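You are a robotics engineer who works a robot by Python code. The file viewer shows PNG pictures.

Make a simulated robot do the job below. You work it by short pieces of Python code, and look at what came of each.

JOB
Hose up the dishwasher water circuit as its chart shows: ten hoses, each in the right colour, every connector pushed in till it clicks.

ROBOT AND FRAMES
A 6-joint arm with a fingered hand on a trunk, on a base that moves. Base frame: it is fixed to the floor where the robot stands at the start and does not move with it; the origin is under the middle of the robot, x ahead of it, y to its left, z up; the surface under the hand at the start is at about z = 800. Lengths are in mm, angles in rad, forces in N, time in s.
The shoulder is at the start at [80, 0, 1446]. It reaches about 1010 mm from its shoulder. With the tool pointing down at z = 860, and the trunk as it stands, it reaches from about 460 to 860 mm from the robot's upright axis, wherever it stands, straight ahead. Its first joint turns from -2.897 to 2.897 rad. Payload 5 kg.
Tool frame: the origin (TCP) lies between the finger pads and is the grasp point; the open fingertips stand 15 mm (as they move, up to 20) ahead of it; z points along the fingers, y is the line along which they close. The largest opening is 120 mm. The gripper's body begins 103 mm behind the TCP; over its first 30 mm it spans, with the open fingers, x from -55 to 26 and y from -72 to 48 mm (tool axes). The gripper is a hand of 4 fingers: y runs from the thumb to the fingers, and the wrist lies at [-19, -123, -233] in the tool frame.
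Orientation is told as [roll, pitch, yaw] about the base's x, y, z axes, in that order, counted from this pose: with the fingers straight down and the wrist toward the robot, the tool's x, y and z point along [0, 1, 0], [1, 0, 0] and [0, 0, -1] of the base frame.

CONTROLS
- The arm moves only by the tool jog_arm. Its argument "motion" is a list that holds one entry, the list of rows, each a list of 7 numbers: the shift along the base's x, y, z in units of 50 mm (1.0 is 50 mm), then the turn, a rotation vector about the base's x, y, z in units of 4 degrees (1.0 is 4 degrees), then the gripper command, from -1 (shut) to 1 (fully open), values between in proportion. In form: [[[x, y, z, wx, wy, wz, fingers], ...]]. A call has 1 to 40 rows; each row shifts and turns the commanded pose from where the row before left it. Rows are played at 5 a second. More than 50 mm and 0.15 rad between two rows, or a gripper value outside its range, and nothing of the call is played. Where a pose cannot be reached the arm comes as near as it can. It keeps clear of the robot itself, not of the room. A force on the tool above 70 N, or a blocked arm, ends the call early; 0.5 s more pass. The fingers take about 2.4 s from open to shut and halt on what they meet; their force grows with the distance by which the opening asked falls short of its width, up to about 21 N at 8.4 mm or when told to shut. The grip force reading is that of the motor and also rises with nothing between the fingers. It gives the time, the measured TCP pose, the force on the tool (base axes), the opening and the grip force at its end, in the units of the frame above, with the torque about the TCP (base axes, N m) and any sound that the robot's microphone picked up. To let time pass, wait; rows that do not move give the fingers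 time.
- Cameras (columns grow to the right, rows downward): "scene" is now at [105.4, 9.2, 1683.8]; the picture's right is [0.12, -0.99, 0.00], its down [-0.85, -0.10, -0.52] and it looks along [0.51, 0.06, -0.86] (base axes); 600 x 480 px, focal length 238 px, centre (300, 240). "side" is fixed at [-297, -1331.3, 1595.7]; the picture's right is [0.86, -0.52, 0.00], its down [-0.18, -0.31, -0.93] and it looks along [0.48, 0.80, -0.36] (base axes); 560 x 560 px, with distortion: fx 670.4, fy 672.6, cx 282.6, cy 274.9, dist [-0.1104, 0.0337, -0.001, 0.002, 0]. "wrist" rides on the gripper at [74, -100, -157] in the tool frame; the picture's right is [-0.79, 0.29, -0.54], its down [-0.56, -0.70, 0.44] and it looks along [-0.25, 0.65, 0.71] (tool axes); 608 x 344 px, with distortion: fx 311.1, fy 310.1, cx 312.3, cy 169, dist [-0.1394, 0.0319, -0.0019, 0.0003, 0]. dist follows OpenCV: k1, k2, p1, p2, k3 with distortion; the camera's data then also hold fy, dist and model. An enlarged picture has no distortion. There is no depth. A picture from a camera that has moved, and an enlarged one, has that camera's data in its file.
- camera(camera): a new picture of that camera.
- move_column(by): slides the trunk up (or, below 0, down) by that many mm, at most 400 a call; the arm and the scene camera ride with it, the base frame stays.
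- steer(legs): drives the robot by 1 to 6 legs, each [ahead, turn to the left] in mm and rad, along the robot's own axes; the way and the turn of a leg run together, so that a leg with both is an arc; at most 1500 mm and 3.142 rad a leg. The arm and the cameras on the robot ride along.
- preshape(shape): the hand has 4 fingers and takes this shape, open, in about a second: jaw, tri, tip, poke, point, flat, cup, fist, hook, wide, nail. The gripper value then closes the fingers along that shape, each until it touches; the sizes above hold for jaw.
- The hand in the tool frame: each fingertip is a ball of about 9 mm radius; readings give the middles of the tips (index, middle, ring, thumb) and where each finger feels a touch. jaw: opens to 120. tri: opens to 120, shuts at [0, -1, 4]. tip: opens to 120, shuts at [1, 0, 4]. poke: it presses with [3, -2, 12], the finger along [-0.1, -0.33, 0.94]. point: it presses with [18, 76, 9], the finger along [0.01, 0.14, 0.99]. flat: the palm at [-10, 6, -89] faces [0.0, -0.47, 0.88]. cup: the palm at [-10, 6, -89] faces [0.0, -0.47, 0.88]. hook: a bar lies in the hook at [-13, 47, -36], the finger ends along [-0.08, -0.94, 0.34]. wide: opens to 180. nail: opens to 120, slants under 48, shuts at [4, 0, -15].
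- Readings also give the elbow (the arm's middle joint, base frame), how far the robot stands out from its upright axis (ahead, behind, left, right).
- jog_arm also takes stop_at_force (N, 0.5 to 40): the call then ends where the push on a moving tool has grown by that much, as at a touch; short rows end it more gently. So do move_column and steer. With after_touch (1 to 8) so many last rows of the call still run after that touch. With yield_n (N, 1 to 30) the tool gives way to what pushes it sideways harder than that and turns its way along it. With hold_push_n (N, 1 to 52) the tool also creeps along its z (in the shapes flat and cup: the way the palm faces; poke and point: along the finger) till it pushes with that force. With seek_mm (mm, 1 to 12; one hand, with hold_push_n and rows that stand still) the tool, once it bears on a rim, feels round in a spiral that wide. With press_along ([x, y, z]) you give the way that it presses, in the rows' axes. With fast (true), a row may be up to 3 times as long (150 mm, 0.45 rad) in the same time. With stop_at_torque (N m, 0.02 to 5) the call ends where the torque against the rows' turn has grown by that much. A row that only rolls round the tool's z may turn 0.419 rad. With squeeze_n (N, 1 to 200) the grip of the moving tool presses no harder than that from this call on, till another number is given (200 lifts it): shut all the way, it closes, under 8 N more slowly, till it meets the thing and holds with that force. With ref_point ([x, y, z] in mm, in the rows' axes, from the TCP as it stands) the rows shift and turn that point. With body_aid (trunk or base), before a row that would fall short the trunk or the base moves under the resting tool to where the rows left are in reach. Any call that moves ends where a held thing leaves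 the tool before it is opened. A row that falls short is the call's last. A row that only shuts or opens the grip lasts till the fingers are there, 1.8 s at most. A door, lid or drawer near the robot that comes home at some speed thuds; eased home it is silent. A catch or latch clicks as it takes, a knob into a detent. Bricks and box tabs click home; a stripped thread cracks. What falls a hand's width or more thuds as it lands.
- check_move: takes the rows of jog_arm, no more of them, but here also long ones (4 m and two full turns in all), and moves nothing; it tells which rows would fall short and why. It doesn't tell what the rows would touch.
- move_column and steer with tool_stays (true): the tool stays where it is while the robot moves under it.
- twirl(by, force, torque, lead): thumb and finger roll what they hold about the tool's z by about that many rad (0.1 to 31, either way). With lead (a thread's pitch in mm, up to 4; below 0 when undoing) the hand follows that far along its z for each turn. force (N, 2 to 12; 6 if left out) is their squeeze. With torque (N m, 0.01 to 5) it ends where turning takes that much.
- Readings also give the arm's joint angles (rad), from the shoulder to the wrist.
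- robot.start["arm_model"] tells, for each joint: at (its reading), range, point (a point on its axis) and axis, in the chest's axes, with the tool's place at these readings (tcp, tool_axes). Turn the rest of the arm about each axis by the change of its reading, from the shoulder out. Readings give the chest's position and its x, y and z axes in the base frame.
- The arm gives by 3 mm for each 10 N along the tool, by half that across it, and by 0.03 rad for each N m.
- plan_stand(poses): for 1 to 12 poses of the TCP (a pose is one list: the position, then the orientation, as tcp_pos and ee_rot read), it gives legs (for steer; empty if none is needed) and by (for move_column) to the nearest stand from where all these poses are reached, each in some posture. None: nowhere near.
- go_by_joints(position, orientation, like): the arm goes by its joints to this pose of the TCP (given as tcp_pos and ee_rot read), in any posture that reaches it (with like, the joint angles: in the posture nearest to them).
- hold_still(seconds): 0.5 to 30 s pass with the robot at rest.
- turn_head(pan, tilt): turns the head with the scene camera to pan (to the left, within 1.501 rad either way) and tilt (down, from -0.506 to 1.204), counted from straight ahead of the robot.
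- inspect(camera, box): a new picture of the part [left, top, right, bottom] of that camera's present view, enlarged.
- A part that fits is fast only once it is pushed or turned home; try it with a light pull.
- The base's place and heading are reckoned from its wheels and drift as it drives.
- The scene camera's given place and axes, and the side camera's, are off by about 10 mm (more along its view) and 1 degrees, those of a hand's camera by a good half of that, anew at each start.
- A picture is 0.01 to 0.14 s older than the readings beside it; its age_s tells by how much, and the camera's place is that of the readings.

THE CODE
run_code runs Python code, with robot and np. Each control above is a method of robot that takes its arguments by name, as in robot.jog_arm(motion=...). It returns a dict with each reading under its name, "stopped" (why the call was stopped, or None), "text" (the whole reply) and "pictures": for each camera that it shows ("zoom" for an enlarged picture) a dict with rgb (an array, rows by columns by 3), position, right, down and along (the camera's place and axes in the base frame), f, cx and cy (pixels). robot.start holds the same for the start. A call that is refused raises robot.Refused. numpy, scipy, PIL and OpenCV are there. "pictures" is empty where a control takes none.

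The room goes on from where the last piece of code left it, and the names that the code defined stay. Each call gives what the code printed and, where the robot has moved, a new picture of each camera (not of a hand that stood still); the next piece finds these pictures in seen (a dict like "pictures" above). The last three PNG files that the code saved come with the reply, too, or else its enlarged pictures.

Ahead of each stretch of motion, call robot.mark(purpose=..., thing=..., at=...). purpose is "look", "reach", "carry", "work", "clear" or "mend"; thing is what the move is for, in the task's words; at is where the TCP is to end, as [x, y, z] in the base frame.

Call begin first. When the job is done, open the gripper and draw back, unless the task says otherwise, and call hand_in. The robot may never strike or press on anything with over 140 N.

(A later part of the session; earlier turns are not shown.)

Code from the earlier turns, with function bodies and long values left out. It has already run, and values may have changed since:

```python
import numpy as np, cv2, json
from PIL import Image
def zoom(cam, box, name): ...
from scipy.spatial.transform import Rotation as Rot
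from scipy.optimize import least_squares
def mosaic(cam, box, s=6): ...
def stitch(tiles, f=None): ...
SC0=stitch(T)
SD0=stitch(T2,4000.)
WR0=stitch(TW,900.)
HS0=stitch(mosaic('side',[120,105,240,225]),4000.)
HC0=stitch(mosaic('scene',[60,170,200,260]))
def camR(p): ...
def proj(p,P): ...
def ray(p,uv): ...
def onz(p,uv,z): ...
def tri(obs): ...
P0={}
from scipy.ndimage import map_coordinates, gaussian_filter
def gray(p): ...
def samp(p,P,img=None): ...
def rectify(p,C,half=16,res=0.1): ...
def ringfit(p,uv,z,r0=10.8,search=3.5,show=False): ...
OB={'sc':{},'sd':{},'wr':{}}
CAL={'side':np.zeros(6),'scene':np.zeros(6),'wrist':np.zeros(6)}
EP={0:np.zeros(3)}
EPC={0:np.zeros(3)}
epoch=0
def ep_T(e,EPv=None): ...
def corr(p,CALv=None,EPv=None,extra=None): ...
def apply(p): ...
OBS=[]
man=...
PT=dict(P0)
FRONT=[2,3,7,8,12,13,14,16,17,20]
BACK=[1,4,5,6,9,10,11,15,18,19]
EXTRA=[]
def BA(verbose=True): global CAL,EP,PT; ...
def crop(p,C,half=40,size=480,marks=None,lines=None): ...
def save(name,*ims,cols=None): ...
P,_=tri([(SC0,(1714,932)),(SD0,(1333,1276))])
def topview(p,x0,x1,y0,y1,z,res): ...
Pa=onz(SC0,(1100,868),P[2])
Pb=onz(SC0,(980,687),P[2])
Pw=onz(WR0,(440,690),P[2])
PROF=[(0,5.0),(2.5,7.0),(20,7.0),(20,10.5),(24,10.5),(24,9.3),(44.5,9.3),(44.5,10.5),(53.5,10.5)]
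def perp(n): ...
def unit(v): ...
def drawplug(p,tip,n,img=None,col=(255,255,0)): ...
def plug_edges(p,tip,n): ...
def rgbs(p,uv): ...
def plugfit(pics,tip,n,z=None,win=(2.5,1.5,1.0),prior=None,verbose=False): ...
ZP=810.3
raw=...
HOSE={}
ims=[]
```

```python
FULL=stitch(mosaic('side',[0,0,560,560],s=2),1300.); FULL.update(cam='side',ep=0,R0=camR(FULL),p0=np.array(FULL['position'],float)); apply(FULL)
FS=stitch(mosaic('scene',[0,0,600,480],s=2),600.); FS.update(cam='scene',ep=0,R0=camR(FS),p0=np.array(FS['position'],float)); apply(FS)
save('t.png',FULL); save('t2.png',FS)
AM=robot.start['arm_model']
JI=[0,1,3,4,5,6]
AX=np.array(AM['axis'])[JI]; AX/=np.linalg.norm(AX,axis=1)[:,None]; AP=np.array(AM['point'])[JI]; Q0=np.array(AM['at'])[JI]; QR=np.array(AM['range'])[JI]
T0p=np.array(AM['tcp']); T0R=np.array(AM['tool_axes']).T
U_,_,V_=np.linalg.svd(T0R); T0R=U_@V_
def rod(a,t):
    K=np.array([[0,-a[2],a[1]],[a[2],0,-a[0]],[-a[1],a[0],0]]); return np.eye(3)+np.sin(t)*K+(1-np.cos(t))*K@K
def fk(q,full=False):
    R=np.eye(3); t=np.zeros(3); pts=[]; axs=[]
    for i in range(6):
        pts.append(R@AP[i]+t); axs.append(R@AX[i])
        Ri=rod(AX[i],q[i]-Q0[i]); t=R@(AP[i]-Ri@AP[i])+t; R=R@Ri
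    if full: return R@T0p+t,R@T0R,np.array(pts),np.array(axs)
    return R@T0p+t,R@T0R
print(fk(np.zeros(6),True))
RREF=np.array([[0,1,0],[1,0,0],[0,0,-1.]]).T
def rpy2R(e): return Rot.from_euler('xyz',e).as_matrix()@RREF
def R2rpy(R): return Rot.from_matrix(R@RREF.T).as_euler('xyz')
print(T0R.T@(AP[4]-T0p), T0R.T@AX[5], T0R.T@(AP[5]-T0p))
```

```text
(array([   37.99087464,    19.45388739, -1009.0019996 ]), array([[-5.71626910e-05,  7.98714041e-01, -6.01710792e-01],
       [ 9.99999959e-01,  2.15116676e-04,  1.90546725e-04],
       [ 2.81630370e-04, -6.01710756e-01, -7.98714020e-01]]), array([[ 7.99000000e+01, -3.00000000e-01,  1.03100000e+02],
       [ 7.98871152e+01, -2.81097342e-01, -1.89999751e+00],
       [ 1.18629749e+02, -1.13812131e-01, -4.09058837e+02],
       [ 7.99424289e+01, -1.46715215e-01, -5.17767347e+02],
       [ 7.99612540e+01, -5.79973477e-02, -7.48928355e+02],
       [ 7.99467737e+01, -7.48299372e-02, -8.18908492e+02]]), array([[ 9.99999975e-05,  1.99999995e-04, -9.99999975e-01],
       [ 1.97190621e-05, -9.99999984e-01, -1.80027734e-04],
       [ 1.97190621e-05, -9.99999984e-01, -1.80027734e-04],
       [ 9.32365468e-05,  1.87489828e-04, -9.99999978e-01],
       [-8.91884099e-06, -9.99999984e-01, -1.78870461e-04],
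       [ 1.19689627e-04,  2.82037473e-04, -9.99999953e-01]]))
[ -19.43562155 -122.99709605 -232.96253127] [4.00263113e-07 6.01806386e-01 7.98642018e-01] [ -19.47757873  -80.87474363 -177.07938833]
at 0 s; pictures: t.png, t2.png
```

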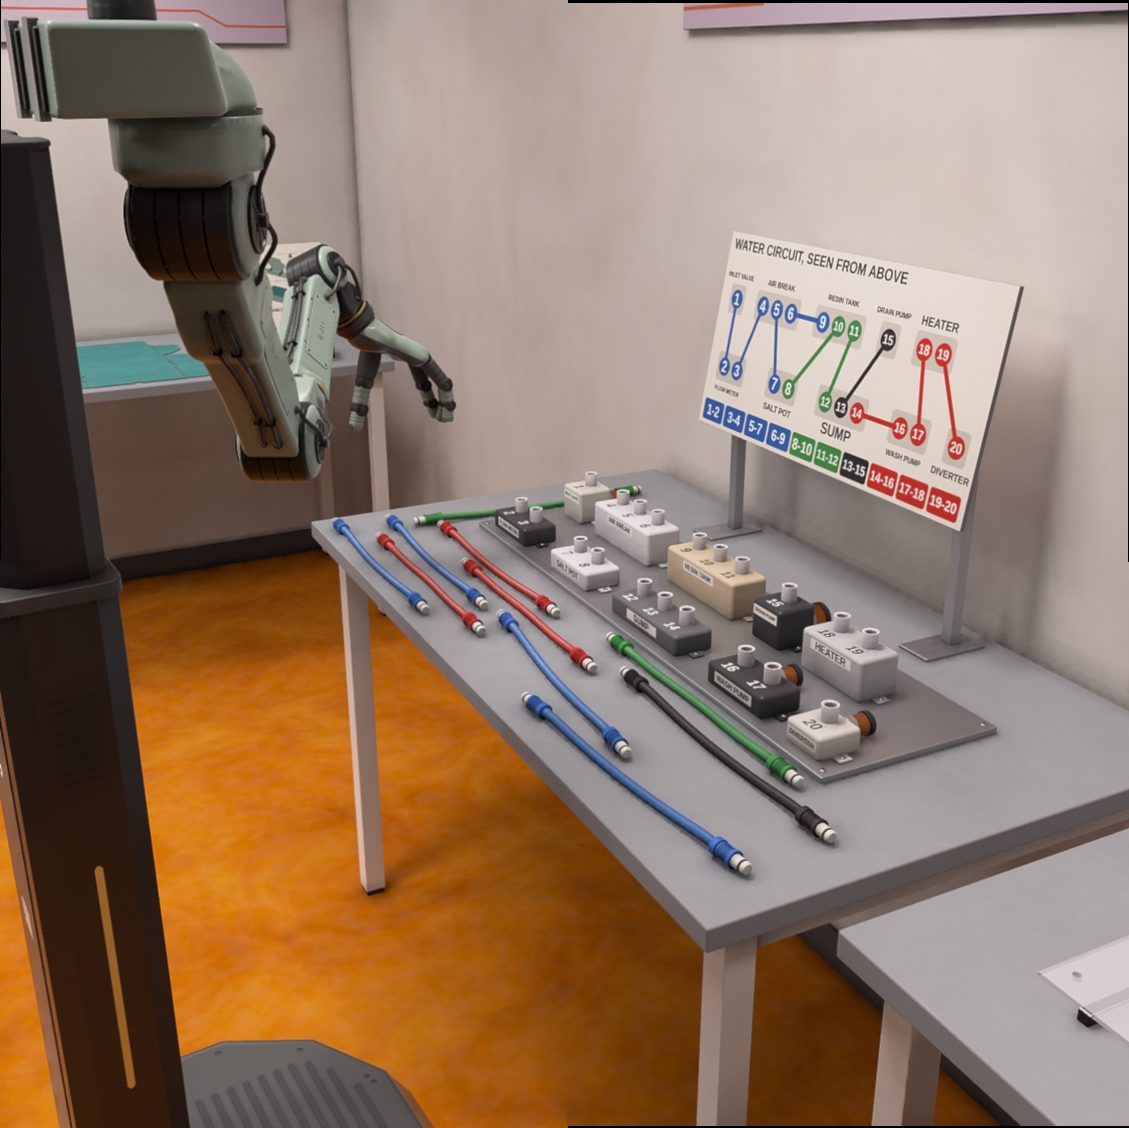

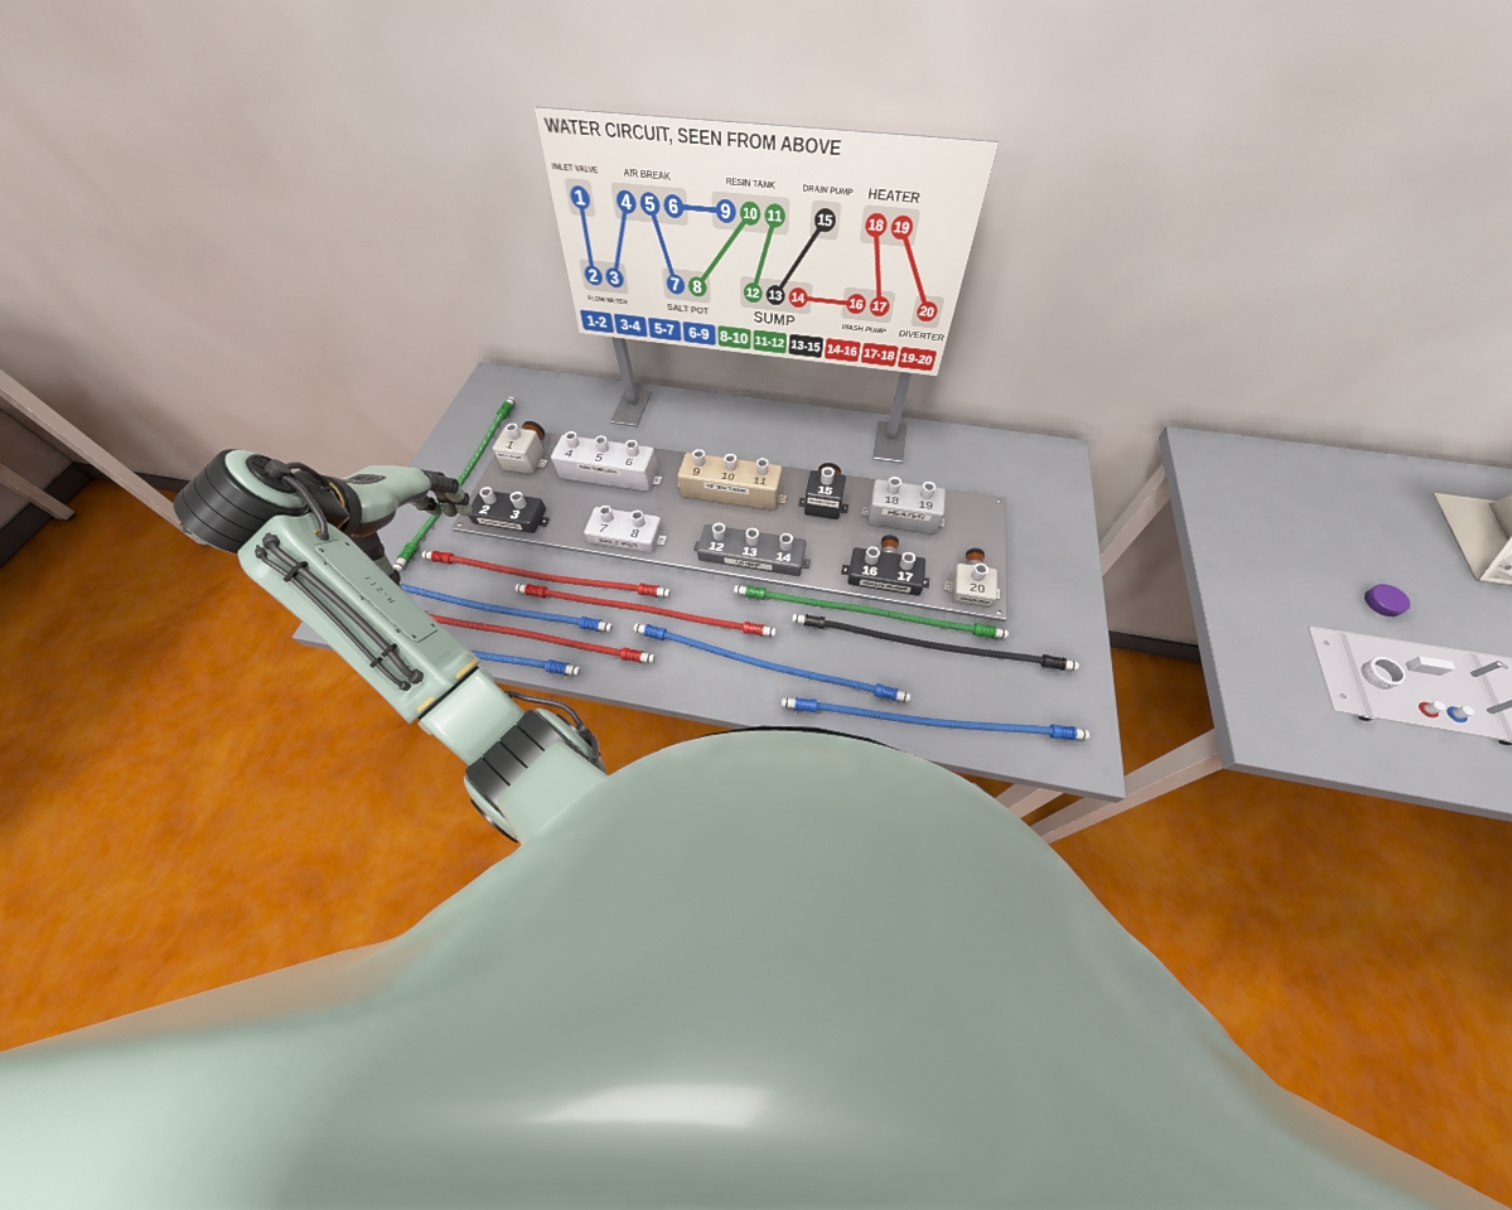

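```python
def Rz(t): c,s=np.cos(t),np.sin(t); return np.array([[c,-s,0],[s,c,0],[0,0,1.]])
def Ry(t): c,s=np.cos(t),np.sin(t); return np.array([[c,0,s],[0,1,0],[-s,0,c]])
def Rx(t): c,s=np.cos(t),np.sin(t); return np.array([[1.,0,0],[0,c,-s],[0,s,c]])
RT0=fk(np.zeros(6))[1]; WT=np.array([-19.44,-123.0,-232.96]); SH=np.array([79.9,-0.3,-1.9])
L1=np.hypot(38.73,407.16); A1=np.arctan2(38.73,407.16); L2=np.hypot(38.68,339.87); A2=np.arctan2(-38.68,339.87)
def wrap(a): return (a+np.pi)%(2*np.pi)-np.pi
def ik(p,R,stand):
    """stand=(x,y,heading,chest z); returns list of (q,margin)"""
    Rb=Rz(stand[2]); pc_=Rb.T@(p-np.array([stand[0],stand[1],stand[3]])); Rc=Rb.T@R
    W=pc_+Rc@WT-SH; q1=-np.arctan2(W[1],W[0]); r=np.hypot(W[0],W[1]); d=np.hypot(r,W[2])
    c=(d*d-L1*L1-L2*L2)/(2*L1*L2)
    if abs(c)>1: return []
    e=np.arccos(c); q4=e+A1-A2; q2=np.arctan2(r,-W[2])-np.arctan2(L2*np.sin(e),L1+L2*np.cos(e))-A1
    M=(Rz(-q1)@Ry(-(q2+q4))).T@Rc@RT0.T
    b=np.arccos(np.clip(M[2,2],-1,1)); a=np.arctan2(M[1,2],M[0,2]); g=np.arctan2(M[2,1],-M[2,0]); out=[]
    for (a_,b_,g_) in ((a,b,g),(a+np.pi,-b,g+np.pi)):
        q=np.array([q1,q2,q4,wrap(-a_),-b_,wrap(-g_)])
        m=min((q-QR[:,0]).min(),(QR[:,1]-q).min(),e-0.15); out.append((q,m))
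    return out
print(ik(np.array([503.6,506.7,1072.8]),RREF,(0,0,0,1447.6)),Q0)
DOWN=np.array([0,0,-1.])
def gripR(n,m,a,s):
    n=unit(n); m=unit(m-(m@n)*n); z=np.cos(a)*n+np.sin(a)*m; x=s*(np.sin(a)*n-np.cos(a)*m); return np.array([x,np.cross(z,x),z]).T
def az(d): d=np.radians(d); return np.array([np.cos(d),np.sin(d),0])
def insR(psi,a,s): return gripR(DOWN,-az(psi),np.radians(a),s)
def pickR(psi,a,s): return gripR(az(psi),DOWN,np.radians(a),s)
CH=[tri([(FULL,a),(FS,b)]) for a,b in (((734,232),(536,107)),((1021,286),(997,143)),((699,418),(582,335)),((960,530),(937,375)))]
for c in CH: print(c[0].round(0),np.round(c[1],1))
print('legs',onz(FULL,(374,893),0),tri([(FULL,(707,932)),(FS,(1125,797))]))
BY=np.arctan2(*( (PT[2]-PT[20])[[1,0]] ))-np.pi/2; print('board yaw',np.degrees(BY))
def best(p,R,st):
    s=[(m,q) for q,m in ik(p,R,st) if q[4]<0]
    return s[0] if s else (-9,None)
for st in ((230,480,BY-np.pi/2,1447),(230,480,BY-np.pi/2,1380),(280,480,BY-np.pi/2,1447)):
    print(st)
    for name,p,f in (('ins1',PT[1]+[0,0,15],insR),('ins2',PT[2]+[0,0,15],insR),('ins9',PT[9]+[0,0,15],insR),('pick',np.array([557,355,810.]),pickR),('tail',np.array([630,680,810.]),pickR),('tail',np.array([600,400,810.]),pickR)):
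        for s in (1,-1):
            print(name,s,' '.join('%5.2f'%best(p,f(psi,45,s),st)[0] for psi in range(0,360,30)))
```

```text
[(array([-1.01815551,  0.6359417 ,  1.55026879, -0.5506299 , -1.77560526,
        0.78921889]), np.float64(0.23152474076217366)), (array([-1.01815551,  0.6359417 ,  1.55026879,  2.59096276,  1.77560526,
       -2.35237376]), np.float64(0.23152474076217366))] [-1.0177   0.63565  1.55073 -0.54978 -1.77535  0.78906]
[1124.  464. 1322.] [0.8 0.8]
[1076. -190. 1322.] [0.9 0.9]
[1059.  462. 1003.] [2.5 2.5]
[1017. -187. 1000.] [0.2 0.2]
legs [529.26468733 803.70215261   0.        ] (array([ 375.60332278, -488.14335484,  793.40065554]), [1.3488146027869476, 1.3488146027868606])
board yaw -4.391397188267282
(230, 480, np.float64(-1.647440666492982), 1447)
ins1 1 -9.00 -9.00 -9.00 -9.00  0.73  0.90  0.87  0.41 -9.00 -9.00 -9.00 -9.00
ins1 -1 -9.00 -9.00 -9.00 -9.00 -9.00 -9.00  0.41  0.80  0.96  0.65 -9.00 -9.00
ins2 1 -9.00 -9.00 -9.00  0.53  0.58  0.77  0.92  0.60  0.18 -9.00 -9.00 -9.00
ins2 -1 -9.00 -9.00 -9.00 -9.00 -9.00 -0.11  0.42  0.64  0.89  1.06  0.69 -9.00
ins9 1 -9.00 -9.00  0.31  0.89  1.08  1.00  0.52 -9.00 -9.00 -9.00 -9.00 -9.00
ins9 -1 -9.00 -9.00 -9.00 -9.00 -9.00  0.48  1.03  1.07  0.81 -9.00 -9.00 -9.00
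pick 1  0.40  0.55  0.73  0.50  0.19 -0.00 -0.09 -0.14 -0.22 -0.22 -0.10  0.11
pick -1  0.36  0.06 -0.20 -0.33 -0.35 -0.30 -0.18  0.02  0.32  0.71  0.60  0.61
tail 1  0.08  0.21  0.49  0.87  0.88  0.52 -9.00 -9.00 -9.00 -9.00 -9.00  0.05
tail -1  0.66  0.69  0.29 -0.13 -9.00 -9.00 -9.00 -9.00 -9.00  0.23  0.22  0.36
tail 1  0.39  0.65  0.75  0.67  0.31  0.10  0.07 -9.00 -9.00 -0.15 -0.08  0.09
tail -1  0.51  0.20 -0.13 -0.25 -0.25 -0.20 -0.15  0.01  0.28  0.68  0.67  0.64
(230, 480, np.float64(-1.647440666492982), 1380)
ins1 1 -9.00 -9.00 -9.00  0.34  0.74  0.90  0.91  0.57 -9.00 -9.00 -9.00 -9.00
ins1 -1 -9.00 -9.00 -9.00 -9.00 -9.00 -9.00  0.55  0.80  1.02  0.87 -0.08 -9.00
ins2 1 -9.00 -9.00  0.20  0.44  0.58  0.72  0.75  0.49  0.14 -9.00 -9.00 -9.00
ins2 -1 -9.00 -9.00 -9.00 -9.00 -9.00  0.05  0.36  0.64  0.71  0.88  0.57  0.25
ins9 1 -9.00 -9.00  0.59  0.90  0.96  0.86  0.51 -9.00 -9.00 -9.00 -9.00 -9.00
ins9 -1 -9.00 -9.00 -9.00 -9.00 -9.00  0.51  0.90  0.96  0.93  0.38 -9.00 -9.00
pick 1  0.50  0.44  0.53  0.39  0.07 -0.16 -0.32 -0.42 -0.47 -0.41 -0.21  0.12
pick -1  0.37 -0.05 -0.34 -0.52 -0.57 -0.50 -0.34 -0.10  0.21  0.51  0.39  0.40
tail 1  0.16  0.21  0.49  0.72  0.76  0.39  0.21 -9.00 -9.00 -9.00 -9.00 -0.08
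tail -1  0.63  0.74  0.28 -0.04 -0.14 -9.00 -9.00 -9.00  0.04  0.23  0.22  0.36
tail 1  0.55  0.48  0.54  0.55  0.19 -0.06 -0.21 -0.29 -0.37 -0.38 -0.23  0.08
tail -1  0.55  0.09 -0.23 -0.44 -0.50 -0.46 -0.33 -0.12  0.17  0.57  0.46  0.43
(280, 480, np.float64(-1.647440666492982), 1447)
ins1 1 -9.00 -9.00 -9.00  0.42  0.70  0.87  1.01  0.58 -9.00 -9.00 -9.00 -9.00
ins1 -1 -9.00 -9.00 -9.00 -9.00 -9.00 -9.00  0.47  0.76  1.00  0.90  0.22 -9.00
ins2 1 -9.00 -9.00  0.22  0.46  0.52  0.71  0.78  0.58  0.20 -0.01 -9.00 -9.00
ins2 -1 -9.00 -9.00 -9.00 -9.00 -9.00 -0.04  0.39  0.56  0.77  0.91  0.65  0.34
ins9 1 -9.00 -9.00  0.65  0.99  0.95  0.94  0.54 -0.03 -9.00 -9.00 -9.00 -9.00
ins9 -1 -9.00 -9.00 -9.00 -9.00 -0.04  0.55  1.01  0.98  0.99  0.41 -9.00 -9.00
pick 1  0.26  0.45  0.65  0.40  0.11 -0.08 -0.20 -0.28 -0.32 -0.28 -0.13  0.03
pick -1  0.25 -0.02 -0.26 -0.40 -0.43 -0.37 -0.24 -0.03  0.26  0.63  0.49  0.53
tail 1  0.04  0.09  0.35  0.81  0.89  0.50  0.22 -9.00 -9.00 -9.00 -9.00  0.04
tail -1  0.56  0.71  0.33 -0.04 -0.03 -9.00 -9.00 -9.00  0.12  0.14  0.11  0.23
tail 1  0.29  0.53  0.65  0.58  0.24  0.02 -0.10 -0.16 -0.23 -0.25 -0.14  0.03
tail -1  0.41  0.14 -0.16 -0.33 -0.37 -0.34 -0.23 -0.05  0.22  0.58  0.61  0.57
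at 0 s; pictures: none, as the robot has not moved
```

```python
def reg(p,cam):
    p.update(cam=cam,ep=epoch,R0=camR(p),p0=np.array(p['position'],float)); return apply(p)
def shot(cam,box,s=6,f=None):
    return reg(stitch(mosaic(cam,box,s),f),cam)
robot.mark(purpose='reach',thing='blue hose for 1-2',at=[557,355,810])
LAST=robot.preshape(shape='tip'); print(LAST['text'])
HS1=shot('side',[150,130,240,220],f=4000.); HC1=shot('scene',[110,170,200,240]); WR1=shot('wrist',[200,80,500,344],s=3,f=900.)
def tcpT(r): return np.array(r['tcp_pos']),rpy2R(r['ee_rot'])
def drawtips(p,r,img=None):
    img=p['rgb'].copy() if img is None else img
    t,R=tcpT(r); Re,te=ep_T(epoch); t=Re@t+te; R=Re@R
    for f in r['fingertips']:
        P=t+R@np.array(f); uv=proj(p,P)[0]; rad=9*p['f']/((P-p['position'])@p['along'])
        cv2.circle(img,tuple(((uv-.5)*16).astype(int).tolist()),int(rad*16),(255,255,0),1,cv2.LINE_AA,4)
    return img
t,R=tcpT(LAST)
save('t.png',drawtips(crop(HS1,t+[0,0,50],130,900),LAST),drawtips(crop(HC1,t+[0,0,50],130,900),LAST)); save('t2.png',drawtips(WR1,LAST))
```

```text
time_s: 0.9
tcp_pos: [503.9, 507.7, 1076.0]
ee_rot: [0.0, 0.001, -0.001]
ft_force: [-0.2, -0.9, 0.1]
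moment: [-0.01, -0.01, -0.02]
gripper_width: 115.9
grip_force: 0.0
shape: tip
fingertips: [[-0.1, 63.4, 5.0], [-12.6, -4.6, -49.9], [-33.1, -8.1, -63.1], [0.1, -70.1, 2.6]]
joint angles: [-1.018, 0.637, 0.0, 1.55, -0.55, -1.777, 0.789]
elbow: [221.8, 233.2, 1142.7]
trunk travel left (down, up): [-725.0, 115.0]
robot x, y, heading: [-0.2, -0.7, 0.003]
stands out: [580.0, 296.0, 598.0, 338.0]
chest position: [-0.3, 0.3, 1447.6]
chest axes: [[1.0, 0.0, 0.0], [0.0, 1.0, -0.0002], [0.0, 0.0002, 1.0]]
head pan, tilt: [0.117, 1.026]
at 1 s; pictures: scene, wrist, side, t.png, t2.png
```

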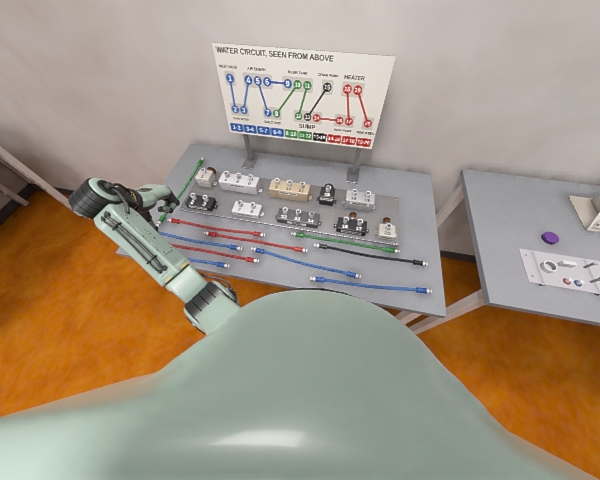

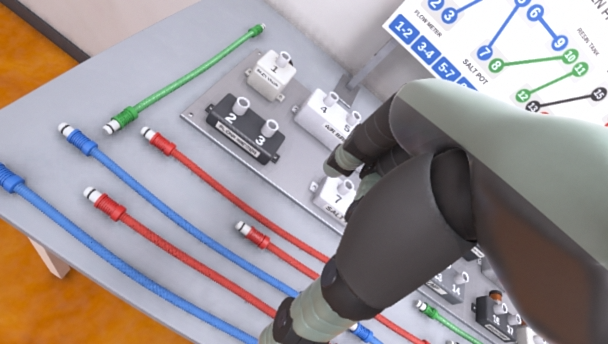

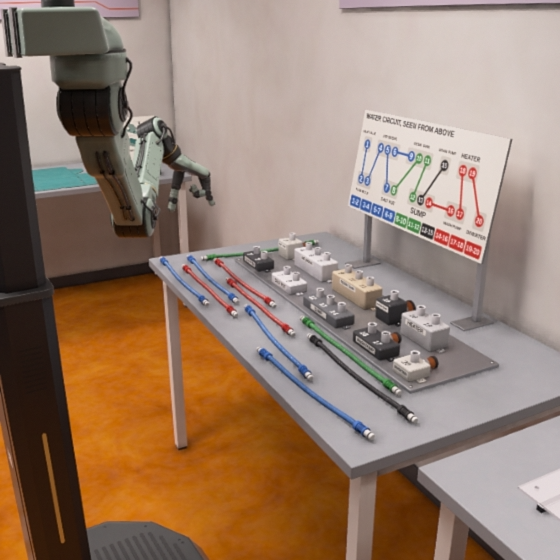

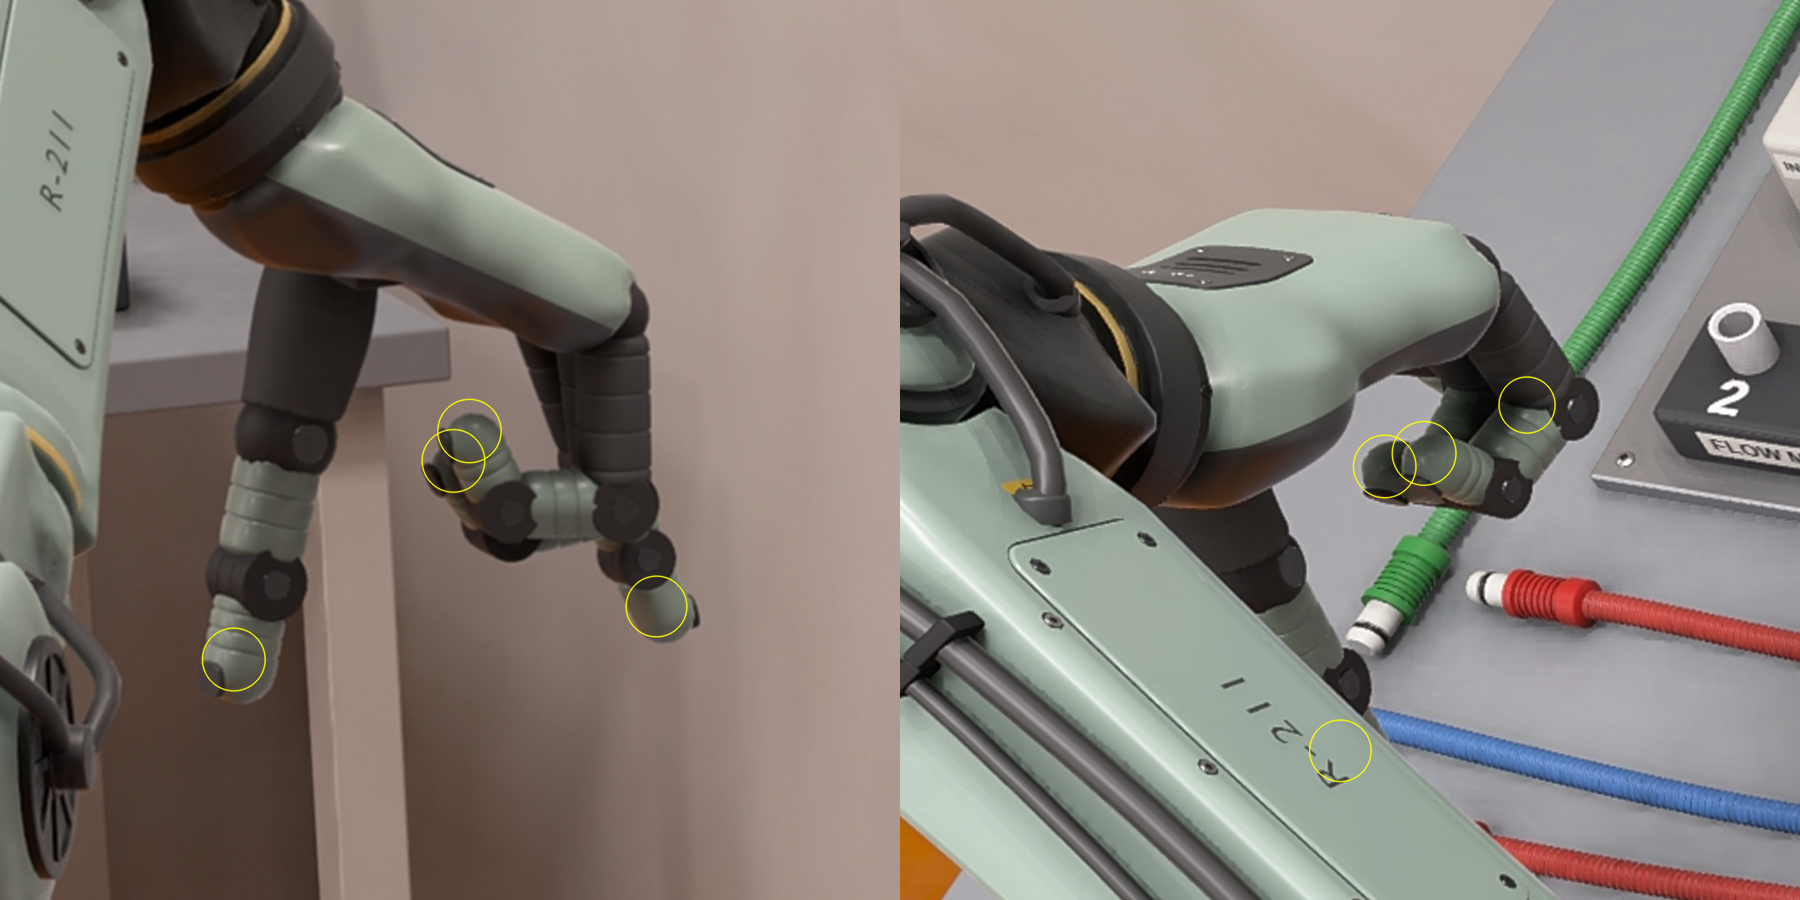

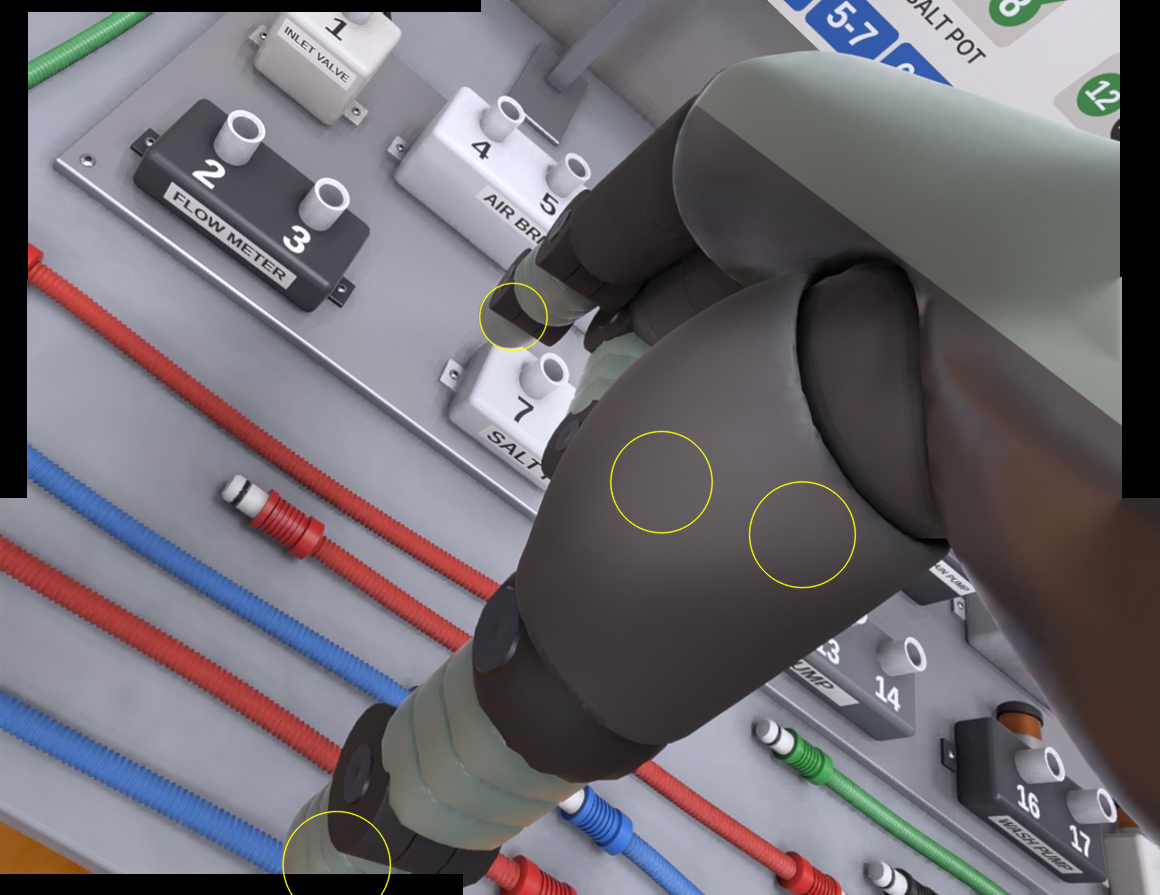

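```python
for a in (55,65):
  for bx in (250,300):
    for cz in (1447,1540):
        print('a',a,'bx',bx,'cz',cz,' dy(port - base):',list(range(-300,301,100)))
        for name,p,f,psi,s in (('pick470',[470,0,810],pickR,266,-1),('pick630',[630,0,810],pickR,266,-1),('insB',[910,0,906],insR,266,-1),('insBh',[910,0,1000],insR,266,-1),('tail150',[650,150,812],pickR,150,1),('tail176',[620,20,812],pickR,176,1),('tail176h',[620,20,900],pickR,176,1),('insF',[770,10,878],insR,176,1)):
            print('   %9s'%name,' '.join('%5.2f'%best(np.array(p,float)+[0,430+dy,0],f(psi,a,s),(bx,430,BY-np.pi/2,cz))[0] for dy in range(-300,301,100)))
```

```text
a 55 bx 250 cz 1447  dy(port - base): [-300, -200, -100, 0, 100, 200, 300]
     pick470  0.51  0.48  0.46  0.14 -0.00 -0.09 -0.14
     pick630  0.74  0.71  0.75  0.56  0.37  0.23  0.14
        insB -9.00  0.09  0.52  0.69  0.75  0.72  0.58
       insBh  0.05  0.62  0.74  0.85  0.98  1.01  0.88
     tail150  0.13  0.20  0.32  0.48  0.65  0.58  0.14
     tail176 -9.00 -0.01 -0.01  0.08  0.21  0.37  0.23
    tail176h -0.25 -0.29 -0.24 -0.13  0.02  0.18  0.35
        insF  0.35  0.48  0.62  0.81  0.83  0.73  0.52
a 55 bx 250 cz 1540  dy(port - base): [-300, -200, -100, 0, 100, 200, 300]
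     pick470  0.65  0.58  0.46  0.14 -0.00 -0.09 -0.14
     pick630  0.98  0.94  0.84  0.57  0.37  0.23 -9.00
        insB -9.00 -9.00 -9.00  0.06  0.22  0.14 -9.00
       insBh -9.00  0.10  0.53  0.69  0.75  0.72  0.58
     tail150 -9.00  0.20  0.38  0.38  0.21 -9.00 -9.00
     tail176 -9.00 -9.00 -9.00 -9.00 -9.00 -9.00 -9.00
    tail176h -9.00  0.01  0.01  0.09  0.22  0.39  0.19
        insF  0.07  0.21  0.34  0.51  0.77  0.73  0.52
a 55 bx 300 cz 1447  dy(port - base): [-300, -200, -100, 0, 100, 200, 300]
     pick470  0.48  0.37  0.17 -0.06 -0.16 -0.20 -0.23
     pick630  0.65  0.62  0.66  0.47  0.27  0.14  0.06
        insB -9.00  0.51  0.77  0.91  0.96  0.93  0.82
       insBh  0.49  0.58  0.67  0.80  0.94  1.00  0.84
     tail150  0.04  0.13  0.28  0.46  0.64  0.69  0.50
     tail176 -0.06 -0.13 -0.09  0.02  0.17  0.34  0.52
    tail176h -0.37 -0.38 -0.30 -0.17 -0.01  0.16  0.33
        insF  0.34  0.45  0.58  0.69  0.71  0.66  0.45
a 55 bx 300 cz 1540  dy(port - base): [-300, -200, -100, 0, 100, 200, 300]
     pick470  0.58  0.47  0.17 -0.06 -0.16 -0.20 -0.23
     pick630  0.87  0.82  0.77  0.47  0.27  0.14 -9.00
        insB -9.00 -9.00  0.27  0.50  0.57  0.53  0.35
       insBh -9.00  0.51  0.78  0.92  0.97  0.94  0.82
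     tail150  0.25  0.37  0.49  0.64  0.54  0.26 -9.00
     tail176 -9.00 -9.00  0.23  0.29  0.41  0.23 -9.00
    tail176h -0.04 -0.12 -0.08  0.03  0.18  0.35  0.53
        insF  0.08  0.19  0.32  0.49  0.82  0.66  0.45
a 65 bx 250 cz 1447  dy(port - base): [-300, -200, -100, 0, 100, 200, 300]
     pick470  0.49  0.43  0.44  0.22  0.03 -0.07 -0.13
     pick630  0.71  0.65  0.66  0.65  0.43  0.27  0.17
        insB -9.00 -9.00  0.25  0.50  0.59  0.57  0.43
       insBh -9.00  0.41  0.72  0.88  0.94  0.93  0.83
     tail150  0.16  0.25  0.38  0.54  0.70  0.68  0.44
     tail176  0.02 -0.04  0.01  0.12  0.26  0.41  0.59
    tail176h -0.27 -0.27 -0.19 -0.08  0.07  0.22  0.38
        insF  0.13  0.24  0.34  0.51  0.83  0.69  0.49
a 65 bx 250 cz 1540  dy(port - base): [-300, -200, -100, 0, 100, 200, 300]
     pick470  0.69  0.56  0.60  0.22  0.03 -0.07 -0.13
     pick630  0.99  0.92  0.94  0.65  0.43  0.27  0.15
        insB -9.00 -9.00 -9.00 -9.00 -9.00 -9.00 -9.00
       insBh -9.00 -9.00  0.25  0.51  0.60  0.58  0.44
     tail150  0.37  0.49  0.61  0.66  0.54  0.25 -9.00
     tail176 -9.00 -0.00  0.31  0.38  0.47  0.30 -9.00
    tail176h  0.04 -0.02  0.03  0.13  0.27  0.42  0.57
        insF -0.09 -0.07  0.02  0.10  0.22  0.52  0.49
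a 65 bx 300 cz 1447  dy(port - base): [-300, -200, -100, 0, 100, 200, 300]
     pick470  0.46  0.37  0.36 -0.02 -0.14 -0.20 -0.23
     pick630  0.62  0.56  0.58  0.56  0.33  0.18  0.08
        insB -9.00  0.19  0.58  0.76  0.83  0.81  0.71
       insBh  0.20  0.58  0.69  0.84  1.00  1.07  0.87
     tail150  0.09  0.20  0.36  0.53  0.70  0.62  0.47
     tail176 -0.11 -0.12 -0.05  0.08  0.23  0.39  0.56
    tail176h -0.36 -0.34 -0.25 -0.11  0.05  0.21  0.37
        insF  0.13  0.21  0.31  0.48  0.77  0.62  0.40
a 65 bx 300 cz 1540  dy(port - base): [-300, -200, -100, 0, 100, 200, 300]
     pick470  0.63  0.46  0.36 -0.02 -0.14 -0.20 -0.23
     pick630  0.89  0.81  0.83  0.56  0.33  0.18  0.08
        insB -9.00 -9.00 -9.00  0.17  0.32  0.29 -0.01
       insBh -9.00  0.20  0.59  0.76  0.84  0.82  0.71
     tail150  0.33  0.42  0.57  0.74  0.75  0.54 -0.08
     tail176 -9.00  0.18  0.21  0.31  0.46  0.59  0.32
    tail176h -0.09 -0.10 -0.04  0.09  0.24  0.40  0.57
        insF -0.11 -0.07  0.00  0.08  0.23  0.62  0.40
at 1 s; pictures: none, as the robot has not moved
```

```python
def integ(pose,legs):
    x,y,h=pose
    for d,t in legs:
        c=d if abs(t)<1e-6 else d*np.sin(t/2)/(t/2)
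        x+=c*np.cos(h+t/2); y+=c*np.sin(h+t/2); h+=t
    return np.array([x,y,h])
goal=np.array([260,450,BY-np.pi/2])
mk=lambda v:[[0,v[0]],[v[1],0],[-200,goal[2]-v[0]]]
s=least_squares(lambda v:(integ([0,0,0],mk(v))-goal)[:2],[-2.2,-300]); legs=np.round(mk(s.x),3).tolist(); print(legs)
robot.mark(purpose='reach',thing='blue hose for 1-2',at=[557,355,810])
LAST=robot.steer(legs=legs); print(LAST['text'])
if not LAST['stopped']:
    robot.mark(purpose='look',thing='board and hoses',at=LAST['tcp_pos'])
    LAST=robot.turn_head(pan=1.5,tilt=1.0); print(LAST['text'])
```

```text
[[0.0, -2.198], [-326.89, 0.0], [-200.0, 0.551]]
time_s: 11.5
tcp_pos: [732.1, -85.0, 1076.2]
ee_rot: [0.001, 0.002, -1.648]
ft_force: [0.5, -0.3, 0.9]
moment: [0.01, 0.01, 0.02]
gripper_width: 115.9
grip_force: 0.1
shape: tip
fingertips: [[-0.1, 63.4, 5.0], [-11.8, -5.1, -55.3], [-32.7, -8.3, -64.4], [0.1, -70.1, 2.6]]
joint angles: [-1.018, 0.637, 0.0, 1.55, -0.55, -1.775, 0.789]
elbow: [480.2, 218.3, 1141.2]
trunk travel left (down, up): [-725.0, 115.0]
robot x, y, heading: [265.5, 456.4, -1.651]
stands out: [581.0, 296.0, 598.0, 338.0]
chest position: [266.3, 458.0, 1448.0]
chest axes: [[-0.079, -0.9969, -0.0008], [0.9969, -0.079, 0.0], [0.0, -0.0008, 1.0]]
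head pan, tilt: [0.117, 1.026]
time_s: 13.4
tcp_pos: [733.7, -82.7, 1076.6]
ee_rot: [0.001, 0.001, -1.648]
ft_force: [0.2, 0.1, 0.0]
moment: [-0.02, 0.0, 0.0]
gripper_width: 115.9
grip_force: 0.0
shape: tip
fingertips: [[-0.1, 63.4, 5.0], [-11.8, -5.1, -55.3], [-32.7, -8.3, -64.4], [0.1, -70.1, 2.6]]
joint angles: [-1.018, 0.637, 0.0, 1.55, -0.55, -1.777, 0.789]
elbow: [480.2, 218.3, 1141.2]
trunk travel left (down, up): [-725.0, 115.0]
robot x, y, heading: [265.5, 456.3, -1.651]
stands out: [580.0, 296.0, 598.0, 338.0]
chest position: [266.5, 459.4, 1446.4]
chest axes: [[-0.079, -0.9969, 0.0], [0.9969, -0.079, -0.0002], [0.0002, 0.0, 1.0]]
head pan, tilt: [1.497, 1.0]
at 13 s; pictures: scene, wrist, side
```

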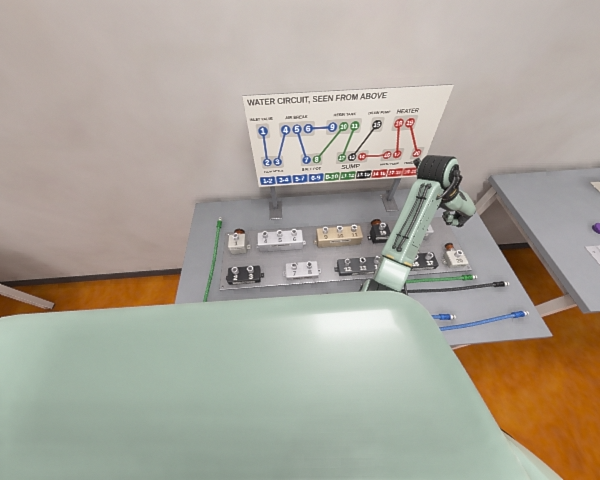

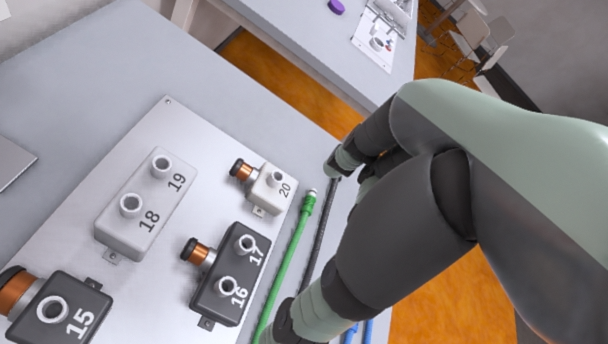

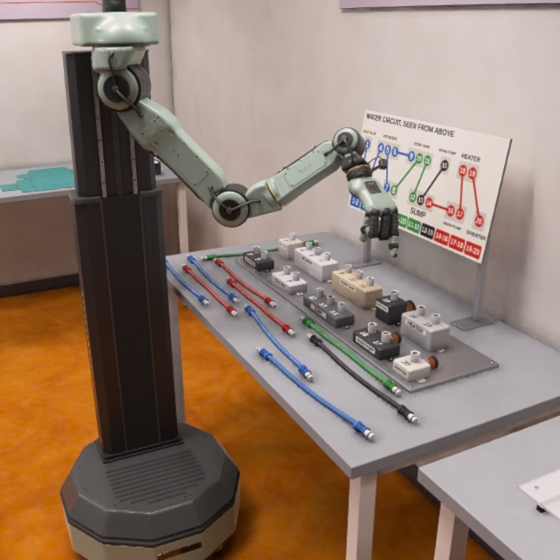

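```python
epoch=1; EP[1]=np.zeros(3); EPC[1]=np.array([266,458,0.])
SC2=shot('scene',[205,200,480,300]); WR2=shot('wrist',[0,80,400,344],s=3,f=900.); HS2=shot('side',[330,180,420,270],f=4000.)
def drawports(p,ks=range(1,21),img=None):
    img=p['rgb'].copy() if img is None else img
    th=np.linspace(0,2*np.pi,30)
    for k in ks:
        if (PT[k]-p['position'])@p['along']<30: continue
        uv=proj(p,PT[k]+11*np.c_[np.cos(th),np.sin(th),0*th])
        if np.abs(uv).max()<2e4: cv2.polylines(img,[((uv-.5)*16).astype(np.int32)],True,(255,0,255),1,cv2.LINE_AA,4)
    return img
save('t.png',drawports(SC2)); save('t2.png',drawports(WR2),drawtips(HS2,LAST))
```

```text
at 13 s; pictures: t.png
```

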